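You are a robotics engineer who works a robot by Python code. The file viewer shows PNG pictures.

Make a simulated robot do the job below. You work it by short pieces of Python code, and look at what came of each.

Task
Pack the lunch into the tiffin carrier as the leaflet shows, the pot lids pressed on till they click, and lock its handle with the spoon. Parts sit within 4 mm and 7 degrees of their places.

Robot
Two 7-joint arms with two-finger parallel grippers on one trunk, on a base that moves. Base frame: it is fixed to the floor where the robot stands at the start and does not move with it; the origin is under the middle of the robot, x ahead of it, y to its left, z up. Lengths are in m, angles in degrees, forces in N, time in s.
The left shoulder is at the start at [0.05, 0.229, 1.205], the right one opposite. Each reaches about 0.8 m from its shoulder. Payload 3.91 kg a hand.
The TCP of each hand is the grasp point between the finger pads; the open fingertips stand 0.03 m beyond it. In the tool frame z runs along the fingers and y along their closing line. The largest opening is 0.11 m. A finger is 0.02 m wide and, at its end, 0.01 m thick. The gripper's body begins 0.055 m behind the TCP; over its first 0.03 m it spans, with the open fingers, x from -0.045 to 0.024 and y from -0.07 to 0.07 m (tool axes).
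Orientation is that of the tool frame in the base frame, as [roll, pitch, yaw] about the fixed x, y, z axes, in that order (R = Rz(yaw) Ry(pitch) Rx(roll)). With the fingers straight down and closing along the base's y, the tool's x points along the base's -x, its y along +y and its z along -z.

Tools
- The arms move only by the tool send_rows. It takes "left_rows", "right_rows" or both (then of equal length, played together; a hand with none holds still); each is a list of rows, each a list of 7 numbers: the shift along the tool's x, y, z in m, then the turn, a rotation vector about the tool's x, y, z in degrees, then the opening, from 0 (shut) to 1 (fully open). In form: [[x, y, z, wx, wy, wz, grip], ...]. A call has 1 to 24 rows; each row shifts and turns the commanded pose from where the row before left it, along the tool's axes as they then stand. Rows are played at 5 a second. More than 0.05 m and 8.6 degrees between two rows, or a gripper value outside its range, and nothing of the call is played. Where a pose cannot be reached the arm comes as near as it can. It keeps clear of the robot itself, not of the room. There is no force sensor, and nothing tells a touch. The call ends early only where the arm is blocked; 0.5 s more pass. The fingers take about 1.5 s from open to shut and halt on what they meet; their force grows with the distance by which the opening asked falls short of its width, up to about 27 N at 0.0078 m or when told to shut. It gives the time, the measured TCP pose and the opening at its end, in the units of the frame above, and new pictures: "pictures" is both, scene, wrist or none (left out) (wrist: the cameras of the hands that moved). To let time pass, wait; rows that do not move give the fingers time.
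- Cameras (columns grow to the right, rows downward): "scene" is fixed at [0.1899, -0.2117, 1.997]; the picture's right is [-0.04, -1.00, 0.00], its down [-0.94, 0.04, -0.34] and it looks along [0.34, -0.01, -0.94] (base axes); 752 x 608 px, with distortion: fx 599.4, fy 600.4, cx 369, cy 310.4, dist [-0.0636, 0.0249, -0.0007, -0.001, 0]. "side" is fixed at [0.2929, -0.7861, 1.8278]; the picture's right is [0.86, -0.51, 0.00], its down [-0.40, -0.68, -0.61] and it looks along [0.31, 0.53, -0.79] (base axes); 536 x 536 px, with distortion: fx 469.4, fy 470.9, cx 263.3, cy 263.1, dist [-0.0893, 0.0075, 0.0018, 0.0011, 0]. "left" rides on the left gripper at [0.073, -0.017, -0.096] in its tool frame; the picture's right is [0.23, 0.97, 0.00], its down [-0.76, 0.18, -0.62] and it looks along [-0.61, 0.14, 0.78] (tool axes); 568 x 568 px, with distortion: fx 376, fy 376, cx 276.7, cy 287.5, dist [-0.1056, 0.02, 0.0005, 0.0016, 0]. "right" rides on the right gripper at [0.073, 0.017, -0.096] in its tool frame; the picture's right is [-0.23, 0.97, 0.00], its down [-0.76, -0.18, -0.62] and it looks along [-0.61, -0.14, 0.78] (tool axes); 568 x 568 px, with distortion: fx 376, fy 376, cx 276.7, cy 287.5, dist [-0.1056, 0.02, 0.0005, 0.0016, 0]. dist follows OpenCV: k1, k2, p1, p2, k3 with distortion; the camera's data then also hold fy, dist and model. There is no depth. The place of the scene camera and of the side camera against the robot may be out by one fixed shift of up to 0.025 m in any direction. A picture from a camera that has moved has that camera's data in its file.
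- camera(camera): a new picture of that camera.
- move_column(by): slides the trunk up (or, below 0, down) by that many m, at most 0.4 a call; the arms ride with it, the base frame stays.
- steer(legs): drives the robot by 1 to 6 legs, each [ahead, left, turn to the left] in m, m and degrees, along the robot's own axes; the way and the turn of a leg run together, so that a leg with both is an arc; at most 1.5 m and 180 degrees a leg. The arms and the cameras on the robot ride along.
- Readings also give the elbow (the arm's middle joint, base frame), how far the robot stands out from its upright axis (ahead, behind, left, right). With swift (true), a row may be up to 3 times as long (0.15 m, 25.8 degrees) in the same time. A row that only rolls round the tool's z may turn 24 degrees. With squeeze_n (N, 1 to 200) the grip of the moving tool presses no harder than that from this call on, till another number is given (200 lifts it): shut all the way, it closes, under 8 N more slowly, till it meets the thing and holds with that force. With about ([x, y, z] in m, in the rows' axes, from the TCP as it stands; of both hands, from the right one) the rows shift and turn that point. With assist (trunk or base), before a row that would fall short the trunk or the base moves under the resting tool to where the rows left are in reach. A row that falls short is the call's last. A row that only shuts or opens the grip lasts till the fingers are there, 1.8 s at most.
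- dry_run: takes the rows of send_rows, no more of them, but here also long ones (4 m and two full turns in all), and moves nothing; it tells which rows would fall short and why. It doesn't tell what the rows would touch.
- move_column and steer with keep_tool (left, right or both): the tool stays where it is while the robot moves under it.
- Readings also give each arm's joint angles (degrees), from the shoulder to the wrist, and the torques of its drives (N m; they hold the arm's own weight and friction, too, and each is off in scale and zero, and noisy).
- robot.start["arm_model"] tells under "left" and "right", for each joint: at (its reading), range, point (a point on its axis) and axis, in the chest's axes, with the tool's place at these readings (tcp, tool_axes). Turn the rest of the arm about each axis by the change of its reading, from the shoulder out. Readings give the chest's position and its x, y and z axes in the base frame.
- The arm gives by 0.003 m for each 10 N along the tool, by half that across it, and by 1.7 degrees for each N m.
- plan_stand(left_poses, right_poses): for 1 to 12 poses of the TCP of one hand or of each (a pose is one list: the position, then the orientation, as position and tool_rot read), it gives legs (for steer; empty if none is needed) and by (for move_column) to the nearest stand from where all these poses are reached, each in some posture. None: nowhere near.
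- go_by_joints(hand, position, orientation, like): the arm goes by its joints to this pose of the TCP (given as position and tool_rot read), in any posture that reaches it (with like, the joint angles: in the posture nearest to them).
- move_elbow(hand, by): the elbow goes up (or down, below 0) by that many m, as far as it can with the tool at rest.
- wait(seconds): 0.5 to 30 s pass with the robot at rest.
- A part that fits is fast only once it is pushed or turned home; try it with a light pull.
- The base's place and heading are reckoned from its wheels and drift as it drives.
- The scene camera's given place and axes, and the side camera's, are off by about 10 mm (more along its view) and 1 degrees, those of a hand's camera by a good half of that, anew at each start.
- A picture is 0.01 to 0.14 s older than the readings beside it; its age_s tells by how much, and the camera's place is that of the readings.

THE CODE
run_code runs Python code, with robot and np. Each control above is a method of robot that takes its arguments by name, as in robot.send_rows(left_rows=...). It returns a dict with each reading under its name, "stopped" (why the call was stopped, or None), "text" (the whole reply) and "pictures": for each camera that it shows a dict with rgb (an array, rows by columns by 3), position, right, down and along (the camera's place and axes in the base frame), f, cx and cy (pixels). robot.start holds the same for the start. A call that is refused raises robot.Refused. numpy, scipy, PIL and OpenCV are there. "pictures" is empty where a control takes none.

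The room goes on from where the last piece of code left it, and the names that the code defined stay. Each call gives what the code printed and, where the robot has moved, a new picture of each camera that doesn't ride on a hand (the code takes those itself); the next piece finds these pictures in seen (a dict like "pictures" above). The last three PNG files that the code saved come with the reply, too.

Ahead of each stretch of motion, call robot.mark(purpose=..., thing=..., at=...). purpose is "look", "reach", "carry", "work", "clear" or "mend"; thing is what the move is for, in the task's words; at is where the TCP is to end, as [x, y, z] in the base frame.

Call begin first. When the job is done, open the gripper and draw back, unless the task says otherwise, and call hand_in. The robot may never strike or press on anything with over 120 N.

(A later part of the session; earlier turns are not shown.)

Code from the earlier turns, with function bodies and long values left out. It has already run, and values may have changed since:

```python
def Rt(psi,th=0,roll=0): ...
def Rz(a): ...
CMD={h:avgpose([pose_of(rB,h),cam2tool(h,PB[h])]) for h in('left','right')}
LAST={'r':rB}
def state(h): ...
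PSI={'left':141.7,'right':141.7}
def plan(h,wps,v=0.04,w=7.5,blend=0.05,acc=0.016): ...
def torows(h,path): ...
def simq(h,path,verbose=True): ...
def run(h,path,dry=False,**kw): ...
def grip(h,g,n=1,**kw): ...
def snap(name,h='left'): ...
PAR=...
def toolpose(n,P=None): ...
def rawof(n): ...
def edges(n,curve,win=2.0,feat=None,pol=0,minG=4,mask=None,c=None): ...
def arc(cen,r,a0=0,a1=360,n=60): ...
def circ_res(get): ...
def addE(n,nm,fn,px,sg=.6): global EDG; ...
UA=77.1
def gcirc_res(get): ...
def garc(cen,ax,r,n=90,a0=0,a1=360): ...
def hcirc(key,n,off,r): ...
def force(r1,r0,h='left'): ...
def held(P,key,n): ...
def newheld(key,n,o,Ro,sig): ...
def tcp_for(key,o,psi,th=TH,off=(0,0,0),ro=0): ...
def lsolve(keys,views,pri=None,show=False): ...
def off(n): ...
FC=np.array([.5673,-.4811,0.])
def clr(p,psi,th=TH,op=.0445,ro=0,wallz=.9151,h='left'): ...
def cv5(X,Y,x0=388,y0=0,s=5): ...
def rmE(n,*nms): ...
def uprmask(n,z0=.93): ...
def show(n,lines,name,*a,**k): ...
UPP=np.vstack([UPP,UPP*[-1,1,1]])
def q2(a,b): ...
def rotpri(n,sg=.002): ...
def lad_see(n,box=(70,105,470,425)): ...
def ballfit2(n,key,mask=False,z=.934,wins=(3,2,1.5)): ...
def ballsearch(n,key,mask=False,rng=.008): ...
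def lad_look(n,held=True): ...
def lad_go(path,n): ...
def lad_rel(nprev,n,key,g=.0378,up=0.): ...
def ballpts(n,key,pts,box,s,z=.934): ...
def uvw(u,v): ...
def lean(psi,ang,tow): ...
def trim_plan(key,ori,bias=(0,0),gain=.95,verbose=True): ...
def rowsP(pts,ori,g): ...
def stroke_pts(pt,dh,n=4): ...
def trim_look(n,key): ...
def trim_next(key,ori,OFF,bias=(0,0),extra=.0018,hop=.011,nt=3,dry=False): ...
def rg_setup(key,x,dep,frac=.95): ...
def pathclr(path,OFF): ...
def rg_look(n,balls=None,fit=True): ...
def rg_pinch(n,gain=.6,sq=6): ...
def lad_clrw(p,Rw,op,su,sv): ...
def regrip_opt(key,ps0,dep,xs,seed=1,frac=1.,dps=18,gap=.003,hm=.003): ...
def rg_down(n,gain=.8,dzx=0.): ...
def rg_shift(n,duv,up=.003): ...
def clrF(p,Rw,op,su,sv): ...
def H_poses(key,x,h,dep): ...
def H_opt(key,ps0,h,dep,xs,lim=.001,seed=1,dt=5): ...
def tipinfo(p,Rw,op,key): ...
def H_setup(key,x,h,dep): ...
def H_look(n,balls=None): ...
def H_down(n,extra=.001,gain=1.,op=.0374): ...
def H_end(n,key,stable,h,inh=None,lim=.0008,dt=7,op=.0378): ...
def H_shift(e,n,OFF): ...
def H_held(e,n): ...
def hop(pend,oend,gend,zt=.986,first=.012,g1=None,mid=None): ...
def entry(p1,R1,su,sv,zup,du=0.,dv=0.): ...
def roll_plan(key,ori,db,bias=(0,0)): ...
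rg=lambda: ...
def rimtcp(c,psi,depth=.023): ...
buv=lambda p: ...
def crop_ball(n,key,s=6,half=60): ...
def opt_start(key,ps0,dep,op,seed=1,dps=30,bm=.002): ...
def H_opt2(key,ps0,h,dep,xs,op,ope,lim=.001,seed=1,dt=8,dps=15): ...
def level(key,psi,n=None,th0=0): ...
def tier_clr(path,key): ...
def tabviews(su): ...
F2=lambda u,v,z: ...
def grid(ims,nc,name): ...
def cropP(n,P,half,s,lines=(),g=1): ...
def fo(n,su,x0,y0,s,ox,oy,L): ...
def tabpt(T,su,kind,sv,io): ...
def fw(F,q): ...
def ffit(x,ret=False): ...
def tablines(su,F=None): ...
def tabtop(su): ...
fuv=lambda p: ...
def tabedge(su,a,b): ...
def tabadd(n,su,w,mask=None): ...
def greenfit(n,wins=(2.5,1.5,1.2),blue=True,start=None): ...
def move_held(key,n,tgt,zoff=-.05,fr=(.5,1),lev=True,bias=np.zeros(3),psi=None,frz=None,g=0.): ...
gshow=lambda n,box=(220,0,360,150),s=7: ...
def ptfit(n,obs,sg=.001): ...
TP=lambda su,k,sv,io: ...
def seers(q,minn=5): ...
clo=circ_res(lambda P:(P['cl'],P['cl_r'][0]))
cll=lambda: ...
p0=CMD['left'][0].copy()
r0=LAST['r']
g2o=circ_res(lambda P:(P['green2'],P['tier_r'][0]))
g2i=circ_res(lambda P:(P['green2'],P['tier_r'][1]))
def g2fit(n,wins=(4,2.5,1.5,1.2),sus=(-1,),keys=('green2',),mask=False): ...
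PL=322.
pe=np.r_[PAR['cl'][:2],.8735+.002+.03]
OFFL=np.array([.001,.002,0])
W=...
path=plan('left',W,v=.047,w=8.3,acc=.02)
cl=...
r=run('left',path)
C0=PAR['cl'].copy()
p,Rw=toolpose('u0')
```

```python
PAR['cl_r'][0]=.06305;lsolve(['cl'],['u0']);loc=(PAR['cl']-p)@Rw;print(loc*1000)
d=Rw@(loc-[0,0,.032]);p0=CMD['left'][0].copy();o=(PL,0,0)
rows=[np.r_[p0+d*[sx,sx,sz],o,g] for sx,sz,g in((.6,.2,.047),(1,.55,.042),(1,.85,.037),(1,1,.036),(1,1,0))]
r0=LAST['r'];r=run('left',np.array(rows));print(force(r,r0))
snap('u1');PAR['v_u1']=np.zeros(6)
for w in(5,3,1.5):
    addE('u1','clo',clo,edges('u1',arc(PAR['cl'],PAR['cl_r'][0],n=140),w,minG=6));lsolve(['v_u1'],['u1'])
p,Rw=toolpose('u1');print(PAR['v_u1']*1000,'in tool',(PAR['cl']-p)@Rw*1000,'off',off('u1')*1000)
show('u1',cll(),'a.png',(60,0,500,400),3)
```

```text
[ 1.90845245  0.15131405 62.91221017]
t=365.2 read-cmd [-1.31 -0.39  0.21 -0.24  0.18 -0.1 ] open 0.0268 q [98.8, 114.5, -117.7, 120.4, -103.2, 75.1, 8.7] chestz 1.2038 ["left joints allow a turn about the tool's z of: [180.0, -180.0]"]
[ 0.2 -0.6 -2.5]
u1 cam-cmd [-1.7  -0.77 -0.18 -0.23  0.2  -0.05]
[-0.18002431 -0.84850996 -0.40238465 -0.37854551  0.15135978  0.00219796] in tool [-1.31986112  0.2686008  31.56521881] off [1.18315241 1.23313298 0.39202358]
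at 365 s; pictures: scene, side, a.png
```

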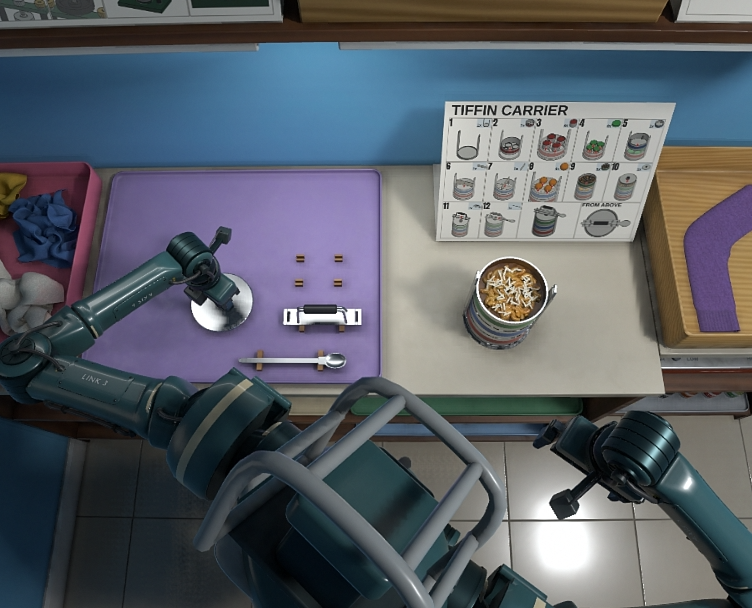

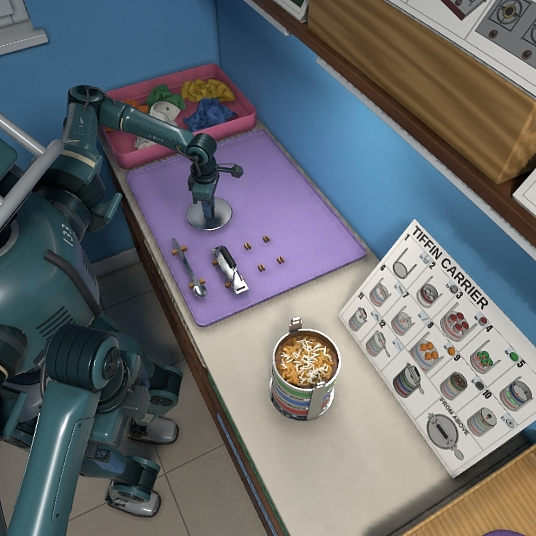

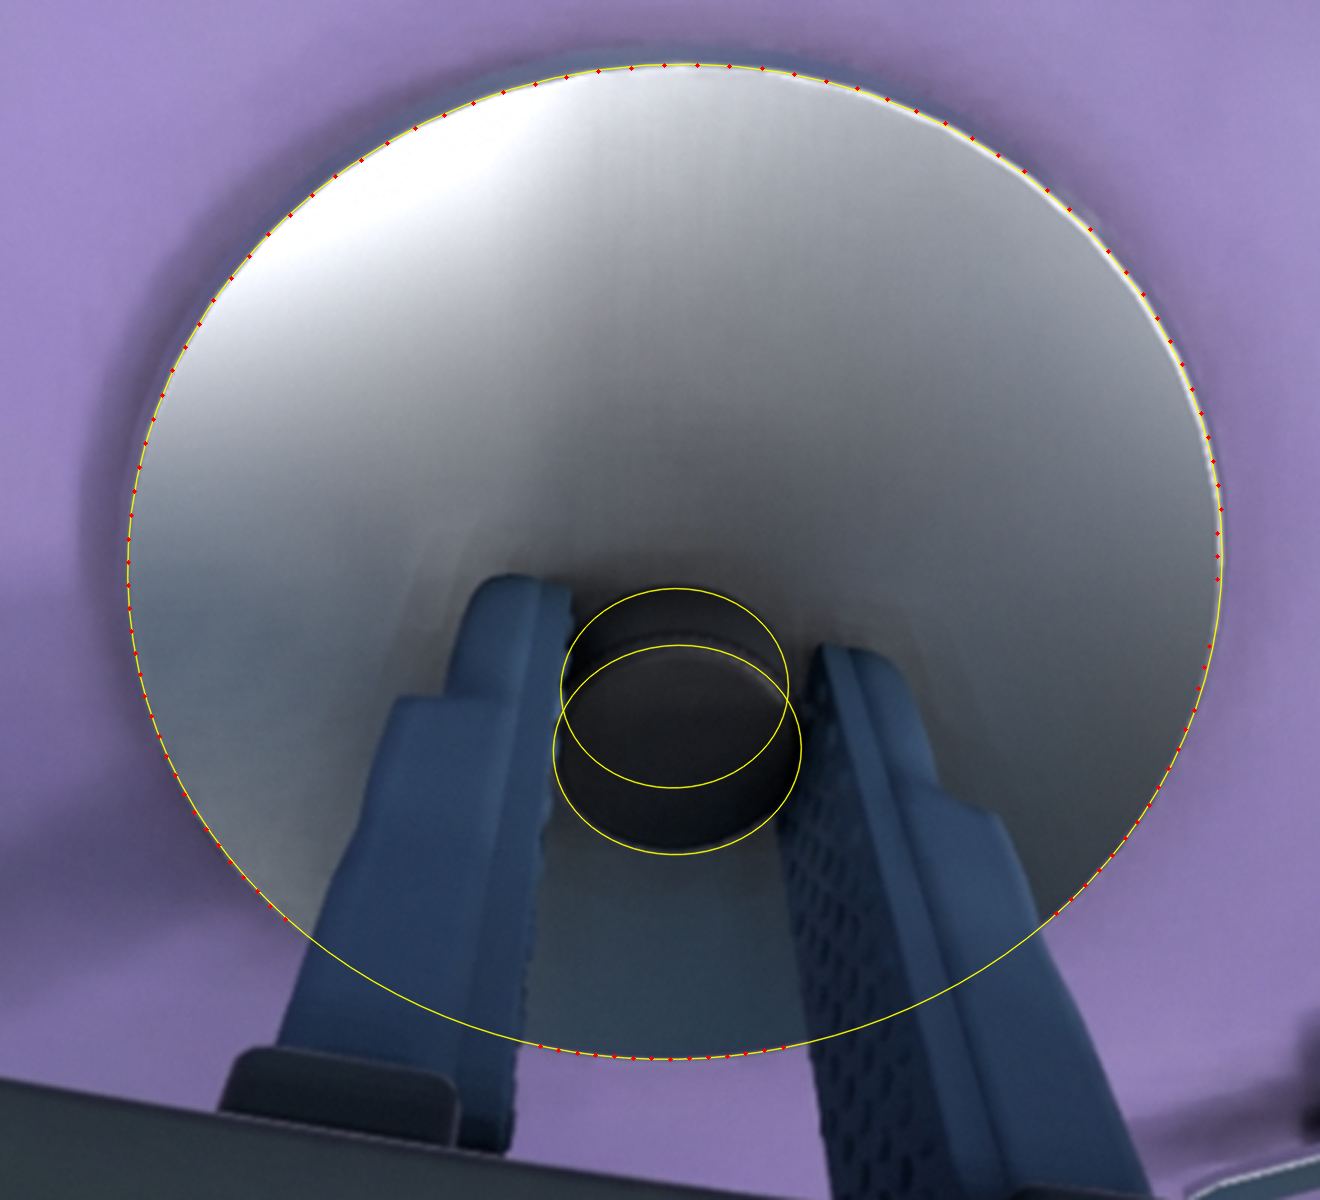

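```python
newheld('h_c','u1',PAR['cl'],np.eye(3),[.002,.001,.001,.03,.01,.03]);rmE('u1','clo')
PP=302.;pf=tcp_for('h_c',np.r_[PAR['green2'][:2],1.0103],PP,0);OFFC=np.array([-.0005,.0015,0])
W=[dict(d=[0,-.003,.045],v=.025,b=.02),dict(p=np.array([.61,-.12,1.03]),psi=316,b=.08),dict(p=np.array([.585,-.34,1.104]),psi=307,b=.04),dict(p=np.r_[(pf+OFFC)[:2],1.104],psi=PP,b=.012),dict(p=np.r_[(pf+OFFC)[:2],1.090],v=.012)]
path=plan('left',W,v=.047,w=8.3,acc=.018);simq('left',path)
def disc_clr(path,key,h):
    out=[];U=UPP@Rz(UA).T+np.r_[FC[:2],0]
    for k in np.vstack([np.linspace(a,b_,5) for a,b_ in zip(path[:-1],path[1:])]):
        c=k[:3]+Rt(*k[3:6])@PAR[key][:3];out.append(q2(np.hypot(*(U-c)[:,:2].T)-.0645,c[2]-h-U[:,2]))
    return np.array(out)
dc=disc_clr(path,'h_c',.008);print(dc.min(),dc[:-10].min())
t=robot.dry_run(left_rows=torows('left',path))['text'];print(t)
if t.startswith('every row') and dc[:-10].min()>.012:
    robot.mark(purpose='carry',thing='carrier lid',at=[float(v) for v in pf])
    r=run('left',path);snap('u2');PAR['v_u2']=np.zeros(6)
    show('u2',tablines(-1)+tablines(1)+[garc(*hcirc('h_c','u2',[0,0,0],.06305)(PAR),200),arc(PAR['green2'],.0644)],'a.png',(40,0,540,400),2.5 if False else 3,dots=False)
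```

```text
rows 16 err 0.0 minmargin [ 62.  32.  32.  16.  62.  24. 125.] end [104.  10. -98.  66. -75.  90.  36.]
0.006934781194496642 0.018299094268410643
every row is in reach
t=368.8 read-cmd [ 0.42 -0.3  -1.7   0.08  0.05  0.2 ] open 0.0268 q [103.2, 9.7, -97.1, 65.7, -76.1, 91.1, 35.8] chestz 1.2012 ["left joints allow a turn about the tool's z of: [200.0, -140.0]"]
u2 cam-cmd [ 0.23 -1.43 -1.61 -0.03  0.12  0.09]
at 369 s; pictures: scene, side, a.png
```

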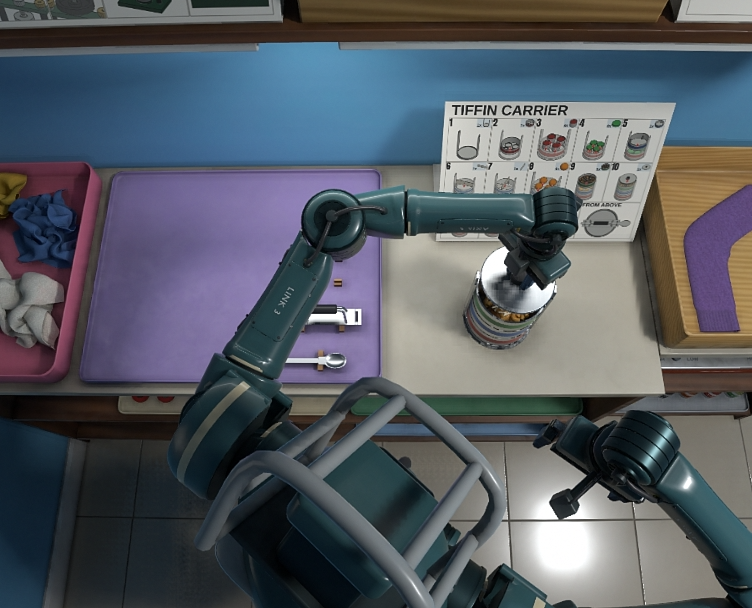

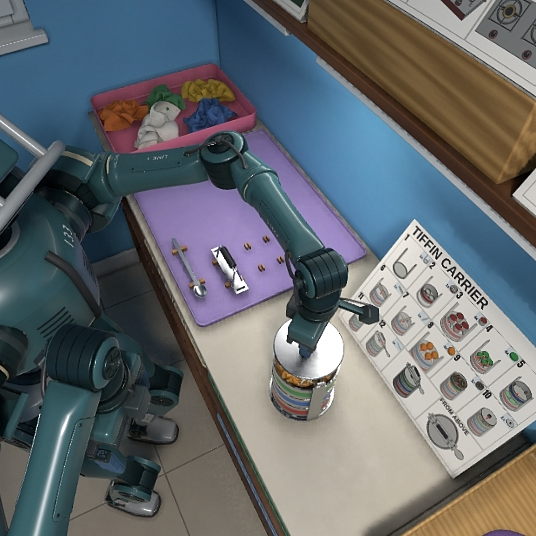

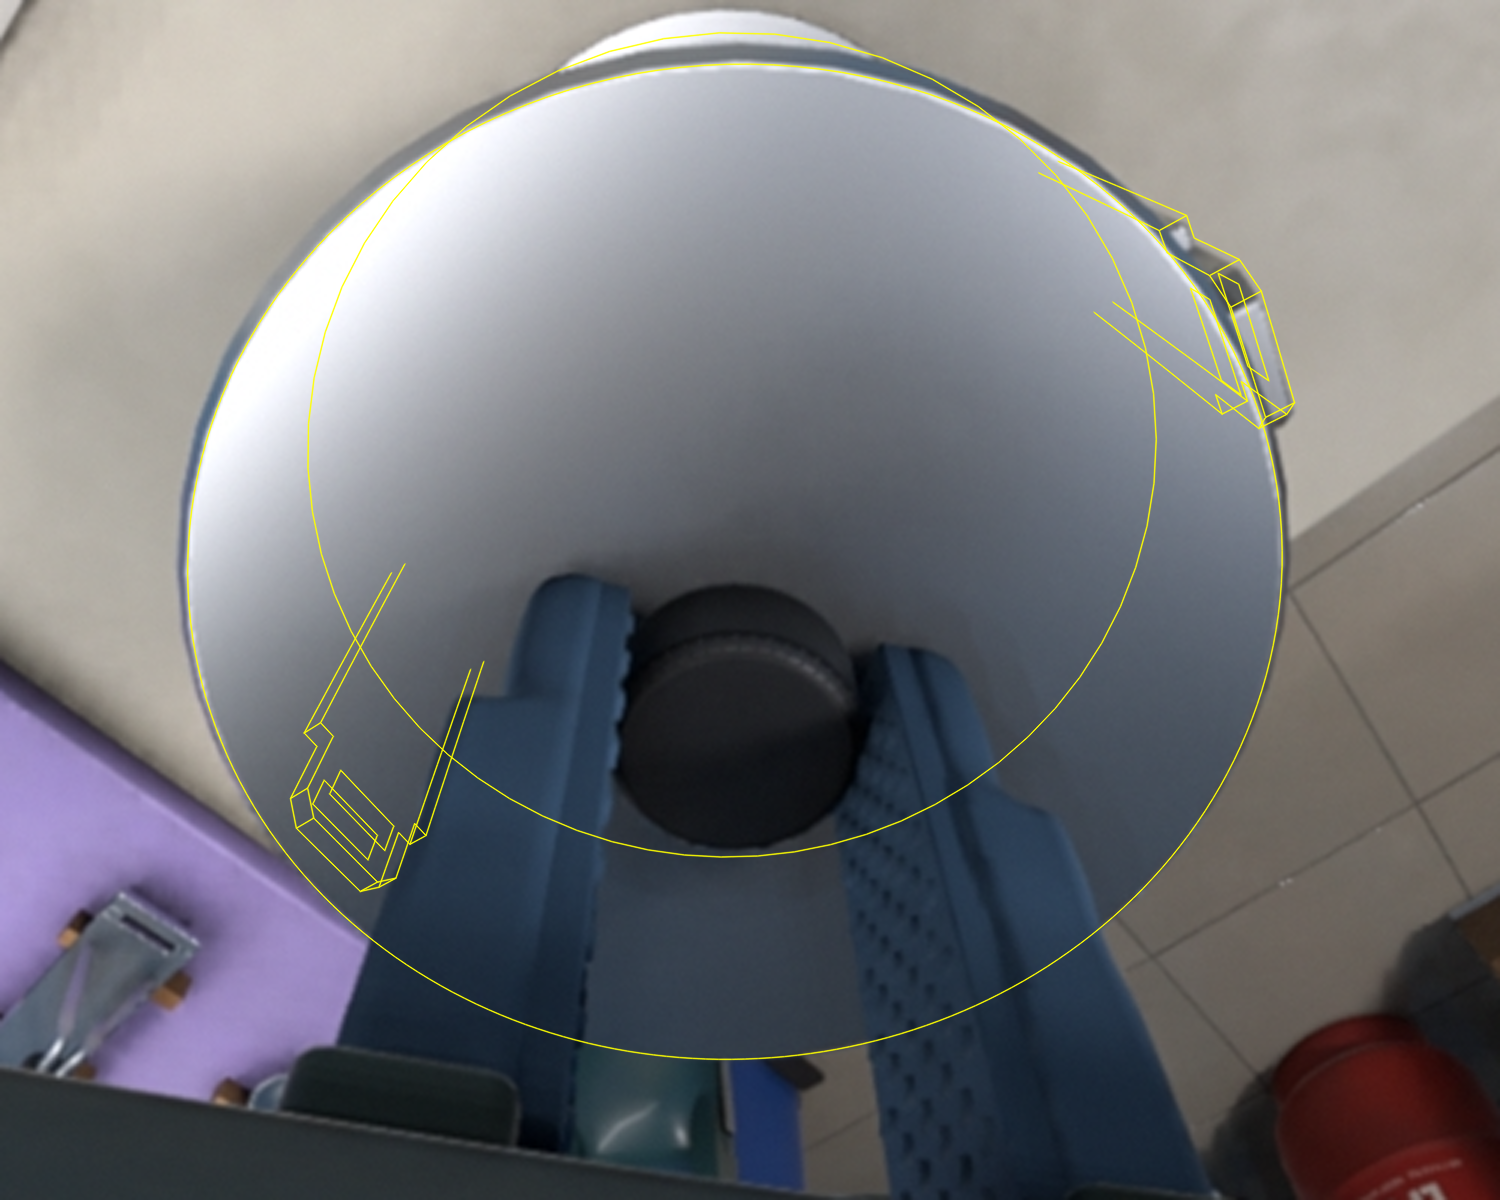

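```python
def lidfit(n,mask=None):
    for w in(3,1.5):
        g=hcirc('h_c',n,[0,0,0],.06305);addE(n,'hc',gcirc_res(g),edges(n,garc(*g(PAR),160),w,mask=mask,minG=6));lsolve(['h_c'],[n])
    rmE(n,'hc');print('h_c',(PAR['h_c'][:3]*1000).round(2),np.degrees(PAR['h_c'][3:]).round(2))
lidfit('u2')
show('u2',tabtop(-1),'a.png',(410,55,490,155),11,dots=False)
print(PAR['fr'],PAR['fr_r'])
```

```text
h_c [-1.17  0.36 31.14] [0.11 0.16 0.01]
[ 0.56731545 -0.48116666  0.86554517] [0.06984026 0.0612971  0.86180061 0.85901624 0.06939874 0.06287023]
at 369 s; pictures: a.png
```

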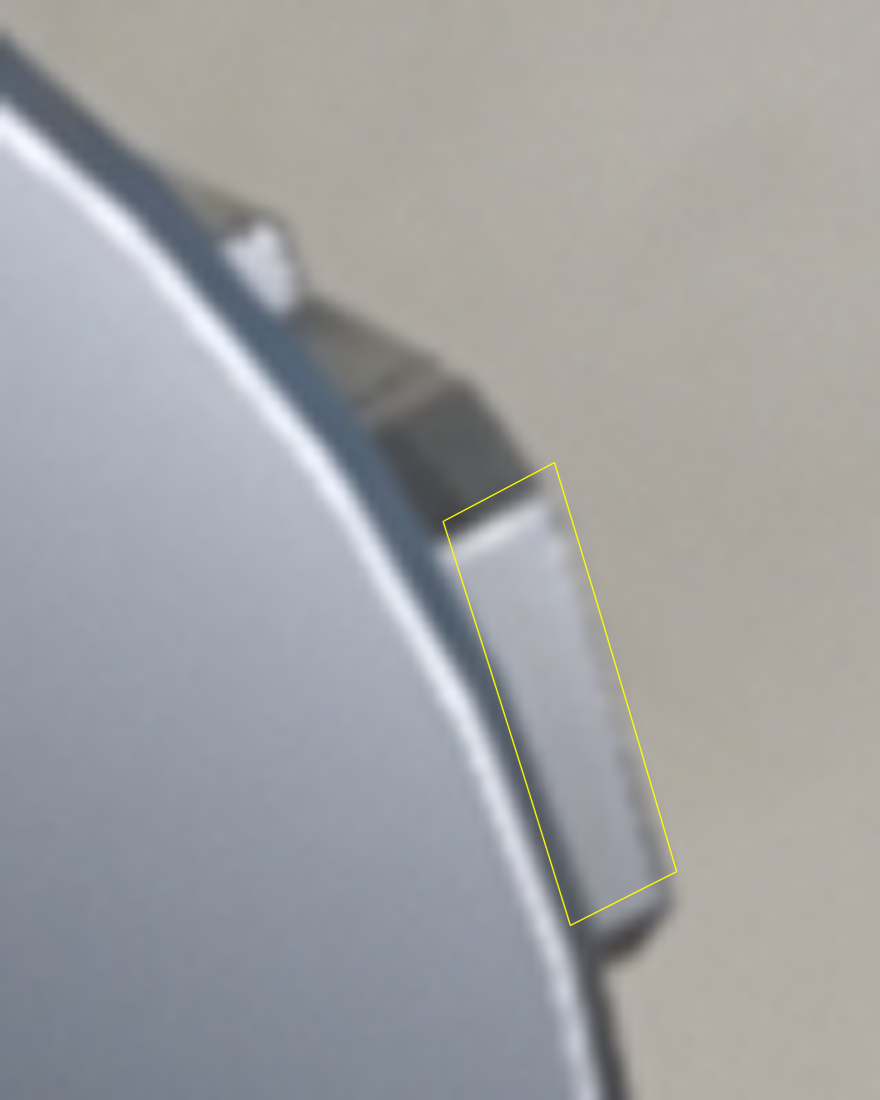

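```python
ptfit('u2',[(TP(-1,*k),cv5(X,Y,410,55,11)) for k,X,Y in((('top',-1,0),436,547),(('top',-1,1),547,490),(('top',1,1),672,893),(('ch',-1,1),466,380),(('sh',-1,1),278,208))])
def lidwhere(n):
    oc,Rc=held(PAR,'h_c',n);print('lid top',fuv(oc),'tilt',np.degrees(Rc[:,2]@Rz(UA))[:2].round(2),'off',(off(n)*1000).round(1));return oc
lidwhere('u2')
show('u2',tabtop(-1)+[arc(np.r_[PAR['F'][:2],z],r_,n=200) for z,r_ in((.8655,.0698),(.859,.0698))],'a.png',(200,0,500,160),4,dots=False)
```

```text
view [ 0.6 -0.5  0.1] res [ 0.1  0.1  0.1 -0.  -0.2  0.2  0.2 -0.6 -0.2  0.2]
lid top [   0.48   -0.26 1057.87] tilt [-0.13  0.29] off [-0.8  1.1  1. ]
at 369 s; pictures: a.png
```

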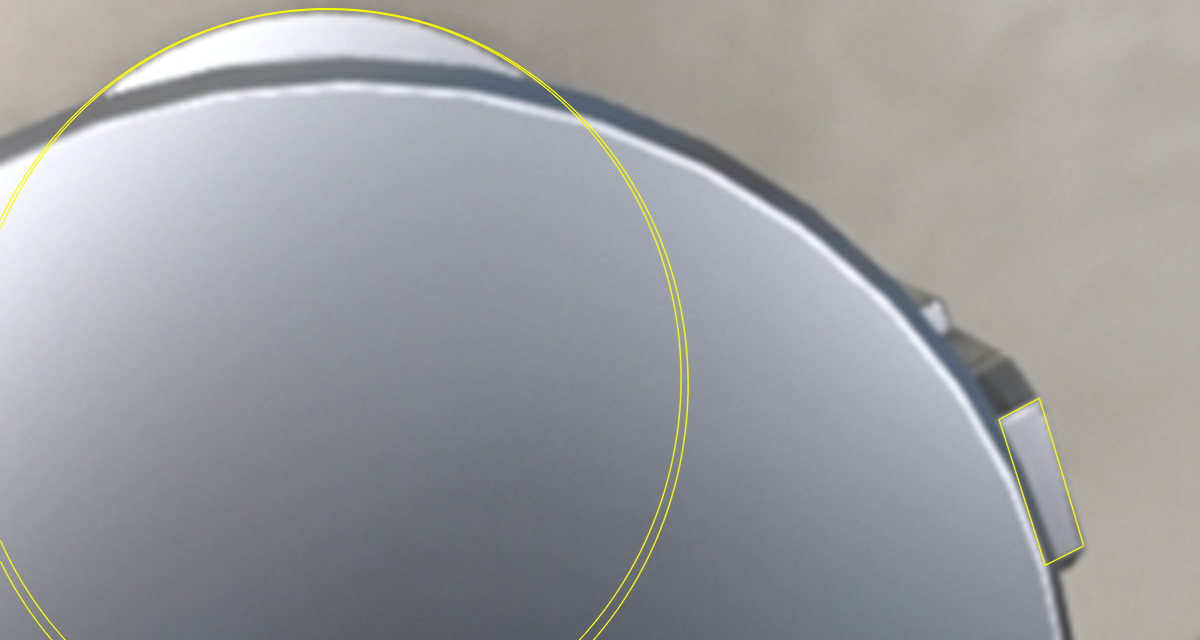

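```python
path=move_held('h_c','u2',fw(PAR['F'],[.0007,.0003,1.0172]),zoff=0,fr=(.5,1,1,1,1,1),frz=(.08,.22,.45,.72,.92,1))
r0=LAST['r'];r=run('left',path);print(force(r,r0));snap('u3');PAR['v_u3']=np.array([.0009,-.001,.0006,0,0,0])
lidfit('u3',uprmask('u3',1.0));lidwhere('u3')
grid([cropP('u3',F2(su*.068,0,1.033),55,6,tablines(su)) for su in(1,-1)],2,'a.png')
```

```text
move [  0.3   0.4 -40.7] [ 0.    0.11 -0.3 ]
t=370.4 read-cmd [ 0.54 -1.47 -0.73  0.1   0.19  0.1 ] open 0.0268 q [99.5, 10.1, -98.7, 66.9, -78.1, 87.4, 36.2] chestz 1.2012 ["left joints allow a turn about the tool's z of: [210.0, -140.0]"]
[0.5 1.9 0.5]
u3 cam-cmd [ 0.3  -1.92 -0.97  0.1   0.24  0.13]
h_c [-1.14  0.63 30.82] [0.64 0.38 0.03]
lid top [  -0.42   -0.08 1018.55] tilt [-0.25  0.44] off [-1.2  2.1 -0. ]
u3 (80, 282, 190, 392) 6
u3 (443, 96, 553, 206) 6
at 370 s; pictures: scene, side, a.png
```

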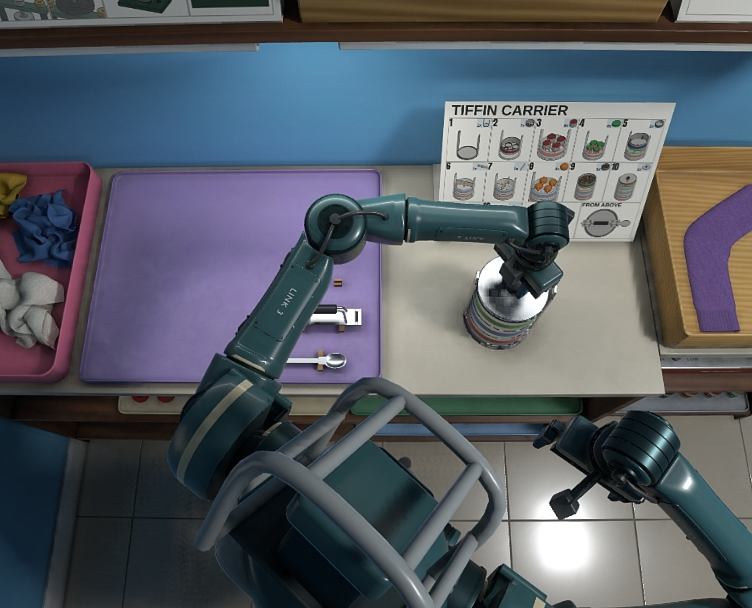

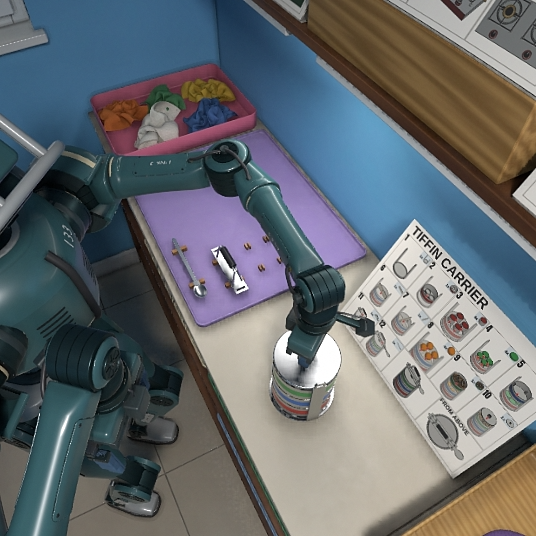

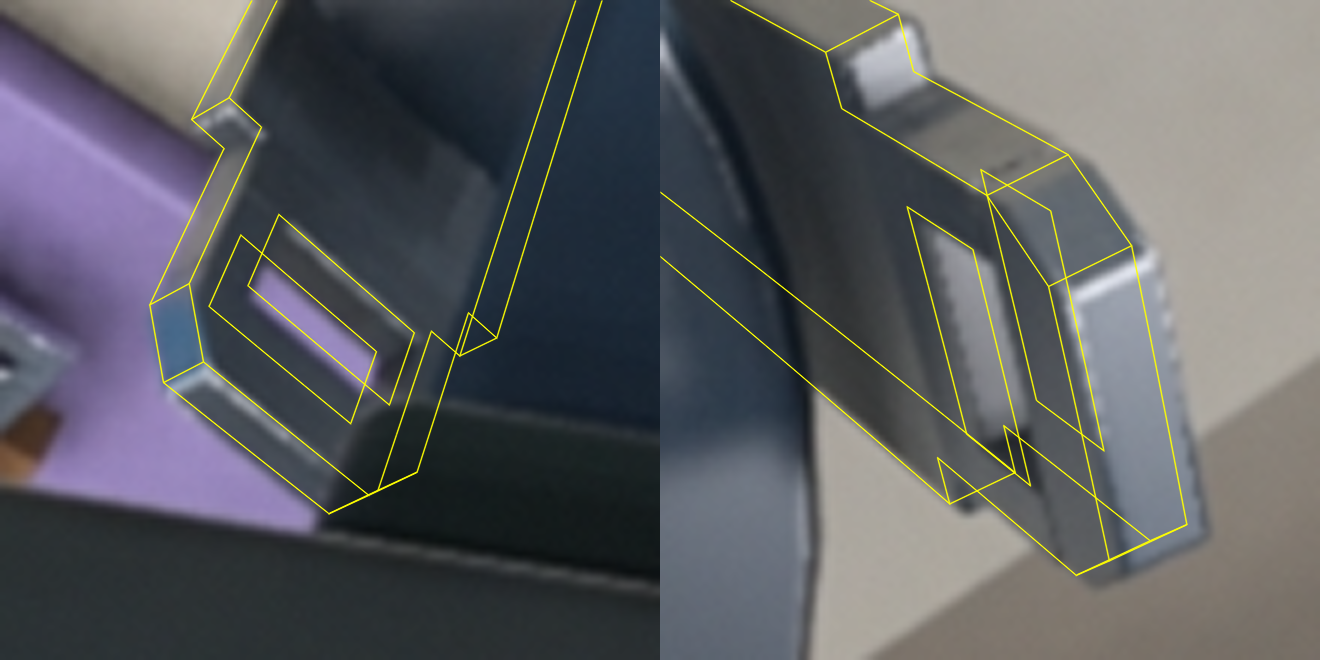

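```python
ob=[(TP(-1,*k),cv5(X-660,Y,443,96,6)) for k,X,Y in((('top',-1,0),1066,296),(('top',-1,1),1156,250),(('top',1,1),1211,538),(('top',1,0),1130,572),(('sh',-1,1),917,17),(('sh',-1,0),840,60),(('sh',1,0),968,515),(('h0',-1,0),924,217))]
ob+=[(TP(1,*k),cv5(X,Y,80,282,6)) for k,X,Y in((('top',-1,0),207,368),(('top',-1,1),165,388),(('ch',-1,1),153,310),(('sh',-1,0),235,104),(('sh',-1,1),197,125),(('h1',-1,0),250,294))]
ptfit('u3',ob);PAR['h_c']=np.r_[-.00117,.00036,.03114,np.radians([.11,.16,.01])];oc=lidwhere('u3')
show('u3',[garc(*hcirc('h_c','u3',[0,0,0],.06305)(PAR),200),arc(PAR['green2'],.0644,n=200)],'a.png',(80,0,500,260),3,dots=False)
```

```text
view [ 1.3 -0.7 -0.2] res [ 0.6 -0.3 -0.5  0.5 -0.7 -0.8 -0.2 -0.4 -0.1  0.4  0.5 -0.4 -0.4 -0.7  0.2 -0.7  0.2  0.6  0.5  0.7  0.2  0.7 -0.3  0.3 -0.2  0.4  0.5  0.1]
lid top [   0.22   -0.58 1017.48] tilt [-0.03 -0.09] off [-1.6  1.8  0.7]
at 370 s; pictures: a.png
```

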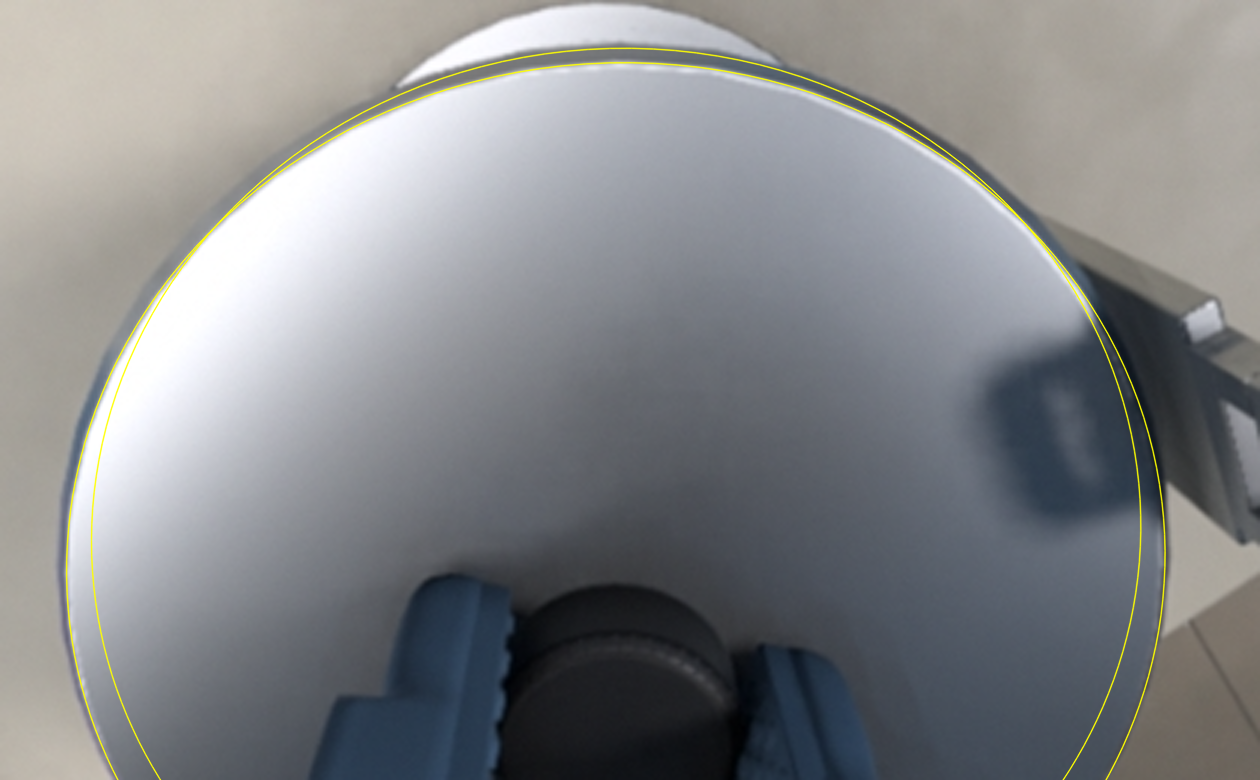

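```python
p0=CMD['left'][0].copy();o=(PSI['left'],*state('left')[2:]);d=Rz(UA)@[0,.0009,-.0105]
robot.mark(purpose='work',thing='carrier lid',at=[float(v) for v in p0+d])
r0=LAST['r'];r=run('left',np.array(rowsP([p0+d*[a,a,b] for a,b in((.8,.15),(1,.4),(1,.65),(1,.85),(1,1))],o,0)));print(force(r,r0));snap('u4');PAR['v_u4']=PAR['v_u3'].copy()
lidwhere('u4')
grid([cropP('u4',F2(su*.068,0,1.033),55,6,tablines(su)) for su in(1,-1)],2,'a.png')
show('u4',[garc(*hcirc('h_c','u4',[0,0,0],.06305)(PAR),200)],'b.png',(80,0,500,260),3,dots=False)
```

```text
t=371.6 read-cmd [ 0.52 -1.48  3.67  0.04 -0.09  0.3 ] open 0.0268 q [98.9, 10.2, -99.0, 67.5, -78.8, 86.5, 36.7] chestz 1.2011 ["left joints allow a turn about the tool's z of: [210.0, -140.0]"]
[0.4 0.1 4.5]
u4 cam-cmd [ 0.33 -1.47  4.12 -0.09 -0.1   0.15]
lid top [   0.34    0.23 1010.14] tilt [0.01 0.12] off [-1.6  1.6 -2.4]
u4 (74, 296, 184, 406) 6
u4 (458, 104, 568, 214) 6
at 372 s; pictures: scene, side, a.png, b.png
```

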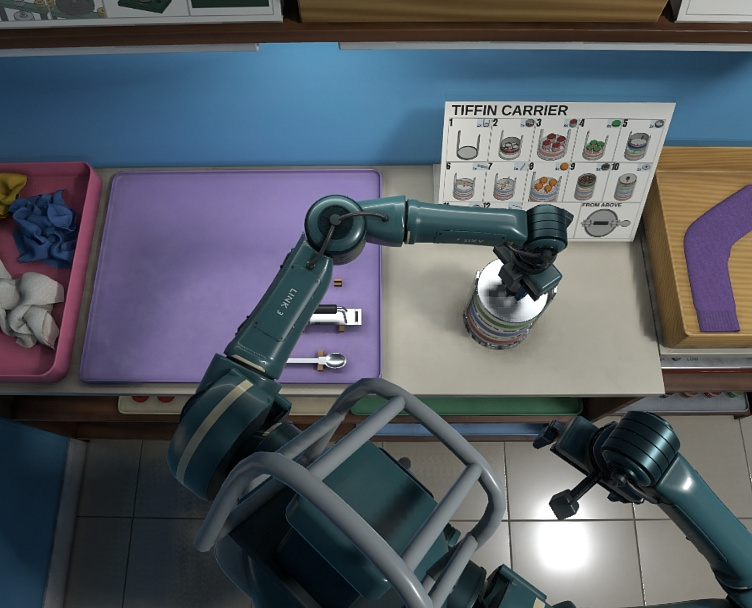

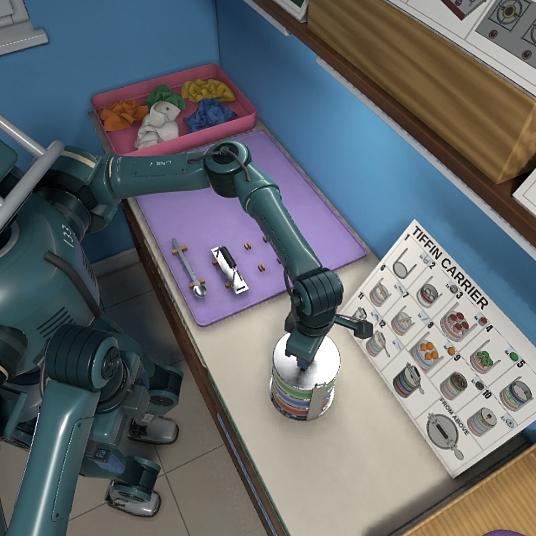

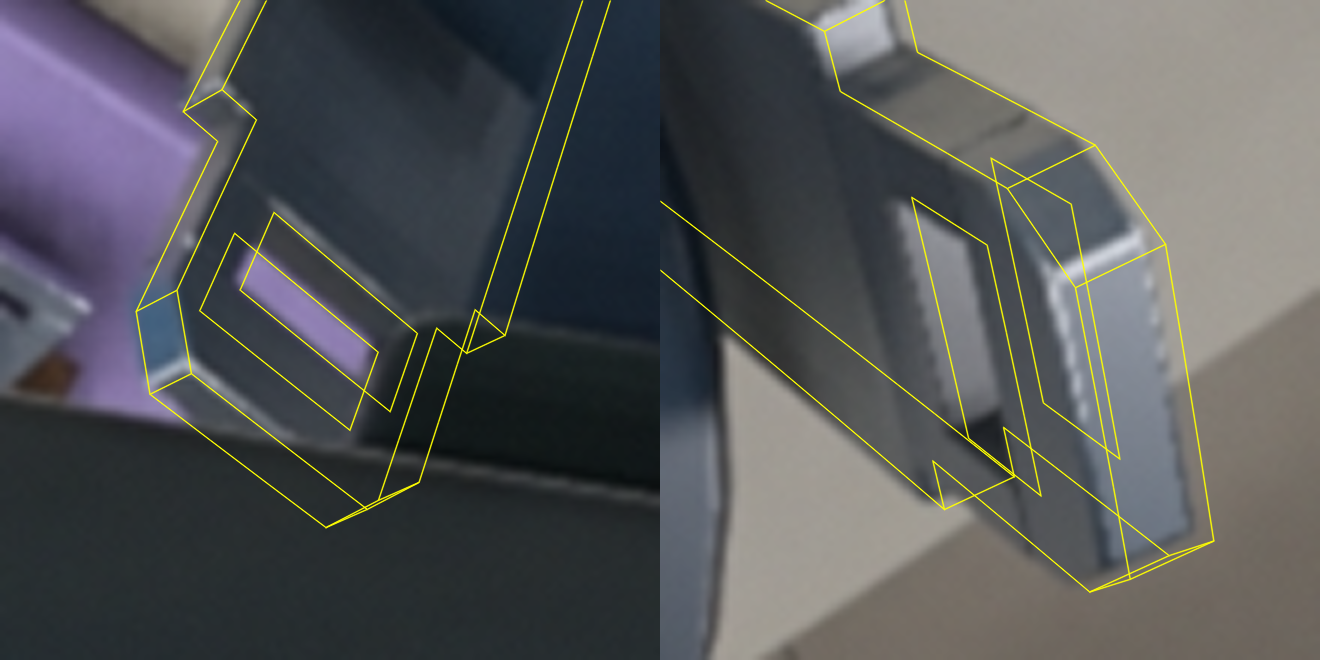

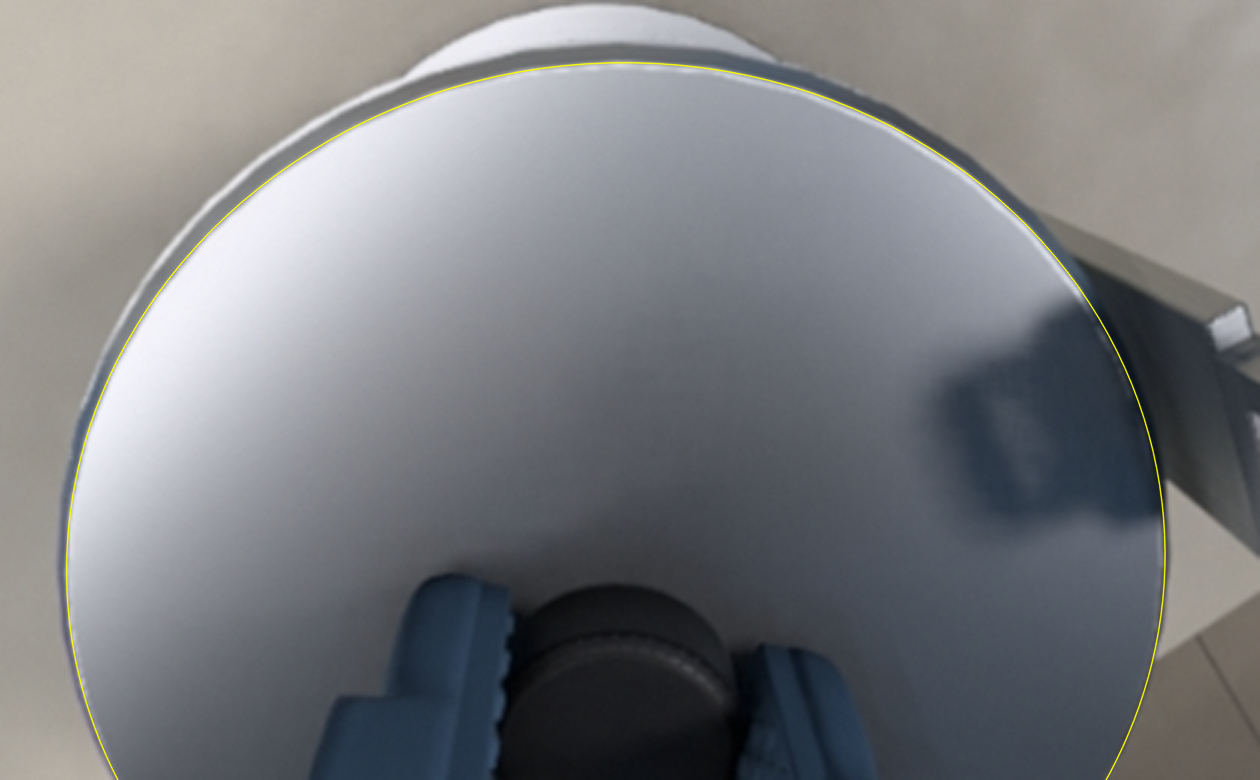

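```python
ob=[(TP(-1,*k),cv5(X-660,Y,458,104,6)) for k,X,Y in((('top',-1,0),1050,273),(('top',-1,1),1142,229),(('top',1,1),1194,527),(('top',1,0),1107,566),(('sh',-1,0),808,25),(('h0',-1,0),893,192))]
ob+=[(TP(1,*k),cv5(X,Y,74,296,6)) for k,X,Y in((('top',-1,0),187,360),(('top',-1,1),146,380),(('ch',-1,1),135,297),(('sh',-1,0),217,77),(('sh',-1,1),181,98),(('h1',-1,0),233,277))]
ptfit('u4',ob,.002);oc=lidwhere('u4')
show('u4',[garc(oc-[0,0,z],np.array([0,0,1.]),.0644,300) for z in(.003,)]+[arc(PAR['green2'],.0644,n=300)],'a.png',(90,5,250,135),8,dots=False)
show('u4',[],'b.png',(90,5,250,135),8,dots=False)
```

```text
view [ 0.9 -0.9  0.7] res [ 0.4  0.4 -0.   0.5 -0.3  0.1  0.3 -0.  -0.5 -0.5 -0.1 -0.8  0.1 -0.1  0.1 -0.  -0.4  0.1  0.2  0.1 -0.2  0.3  0.5 -0.1]
lid top [   0.01    0.59 1011.03] tilt [0.01 0.12] off [-1.2  1.9 -3.3]
at 372 s; pictures: a.png, b.png
```

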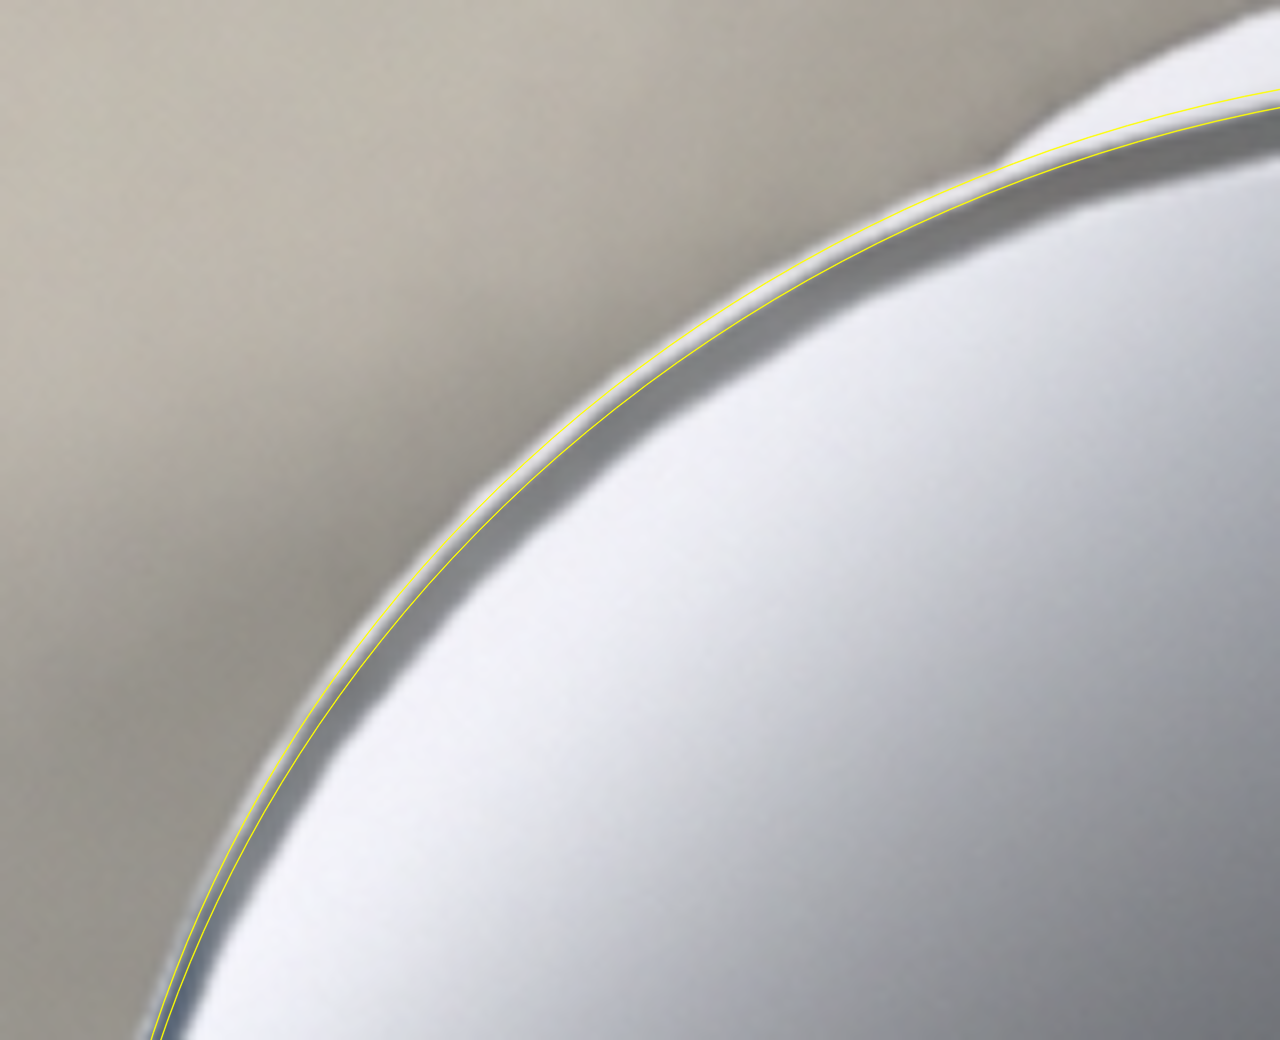

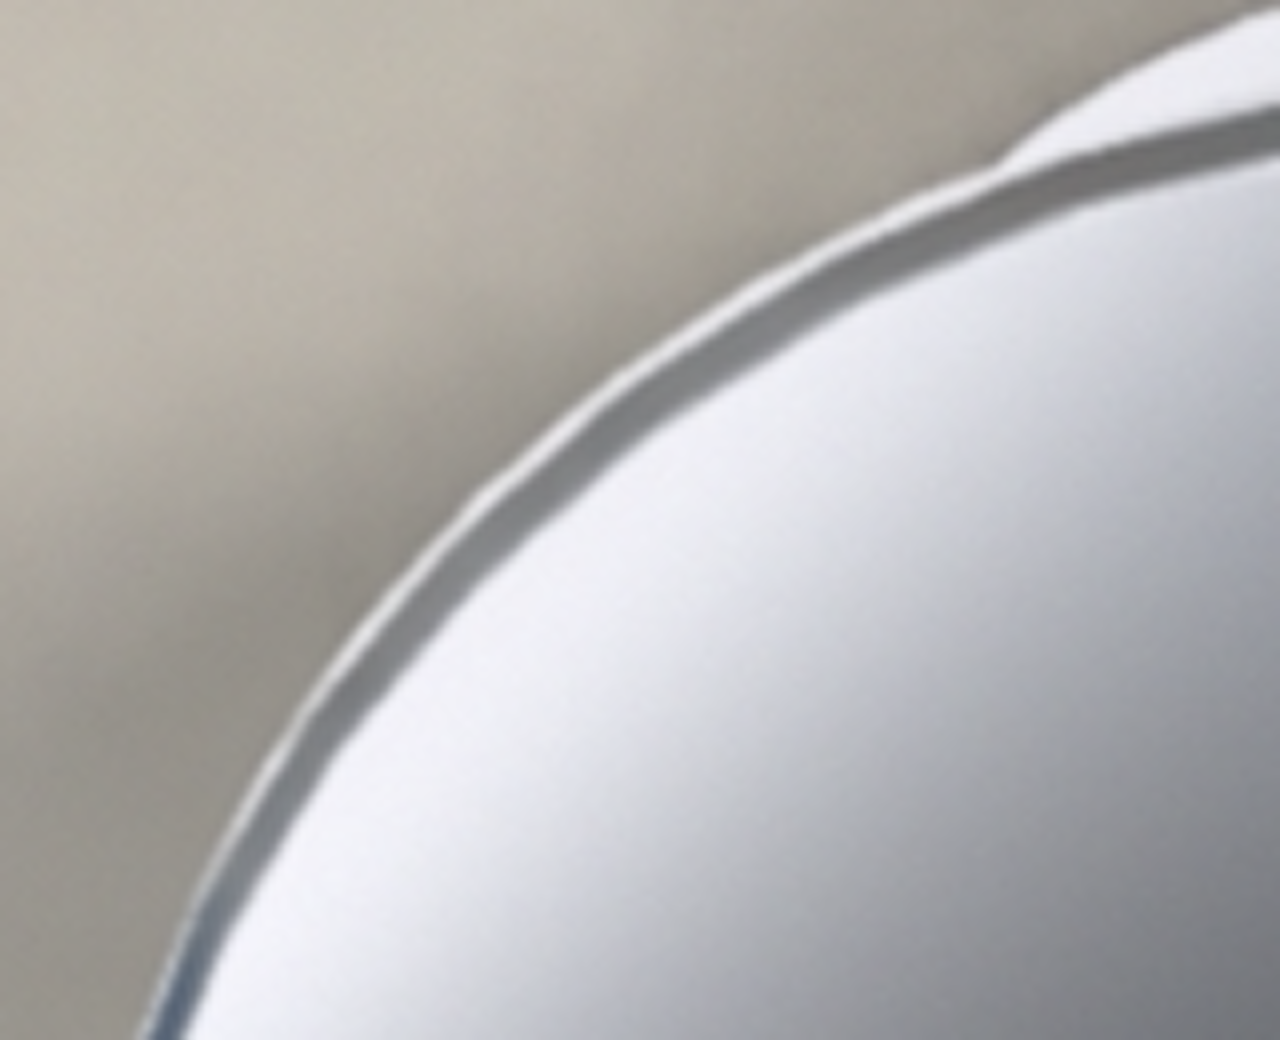

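```python
PAR['cl2']=oc.copy()
q=np.array([[.576+dx,y,.88] for dx in(-.016,.016) for y in np.linspace(-.205,-.052,10)]);print(seers(q,8))
grid([rawof(n).astype(np.uint8) for n in('k0','k1','m0','m1','n0','n1')],3,'a.png')
grid([rawof(n).astype(np.uint8) for n in('lA','lB','u0')],3,'b.png')
```

```text
[('l0', 10, 0.52), ('lA', 20, 0.46), ('lB', 16, 0.45), ('a1', 17, 0.35), ('a2', 14, 0.32), ('a11', 8, 0.48), ('c3', 19, 0.44), ('c4', 12, 0.41), ('c5', 9, 0.39), ('d3', 20, 0.44), ('g2', 20, 0.42), ('g3', 10, 0.37), ('h2', 16, 0.42), ('h3', 12, 0.41), ('h4', 11, 0.41), ('h5', 11, 0.41), ('h6', 11, 0.41), ('h7', 11, 0.41), ('h8', 11, 0.41), ('j3', 14, 0.52), ('k0', 13, 0.23), ('k1', 10, 0.22), ('k2', 10, 0.22), ('m0', 14, 0.19), ('m1', 12, 0.16), ('m2', 14, 0.17), ('t4', 19, 0.54), ('t5', 17, 0.53), ('t8', 13, 0.49), ('u2', 13, 0.47)]
at 372 s; pictures: a.png, b.png
```

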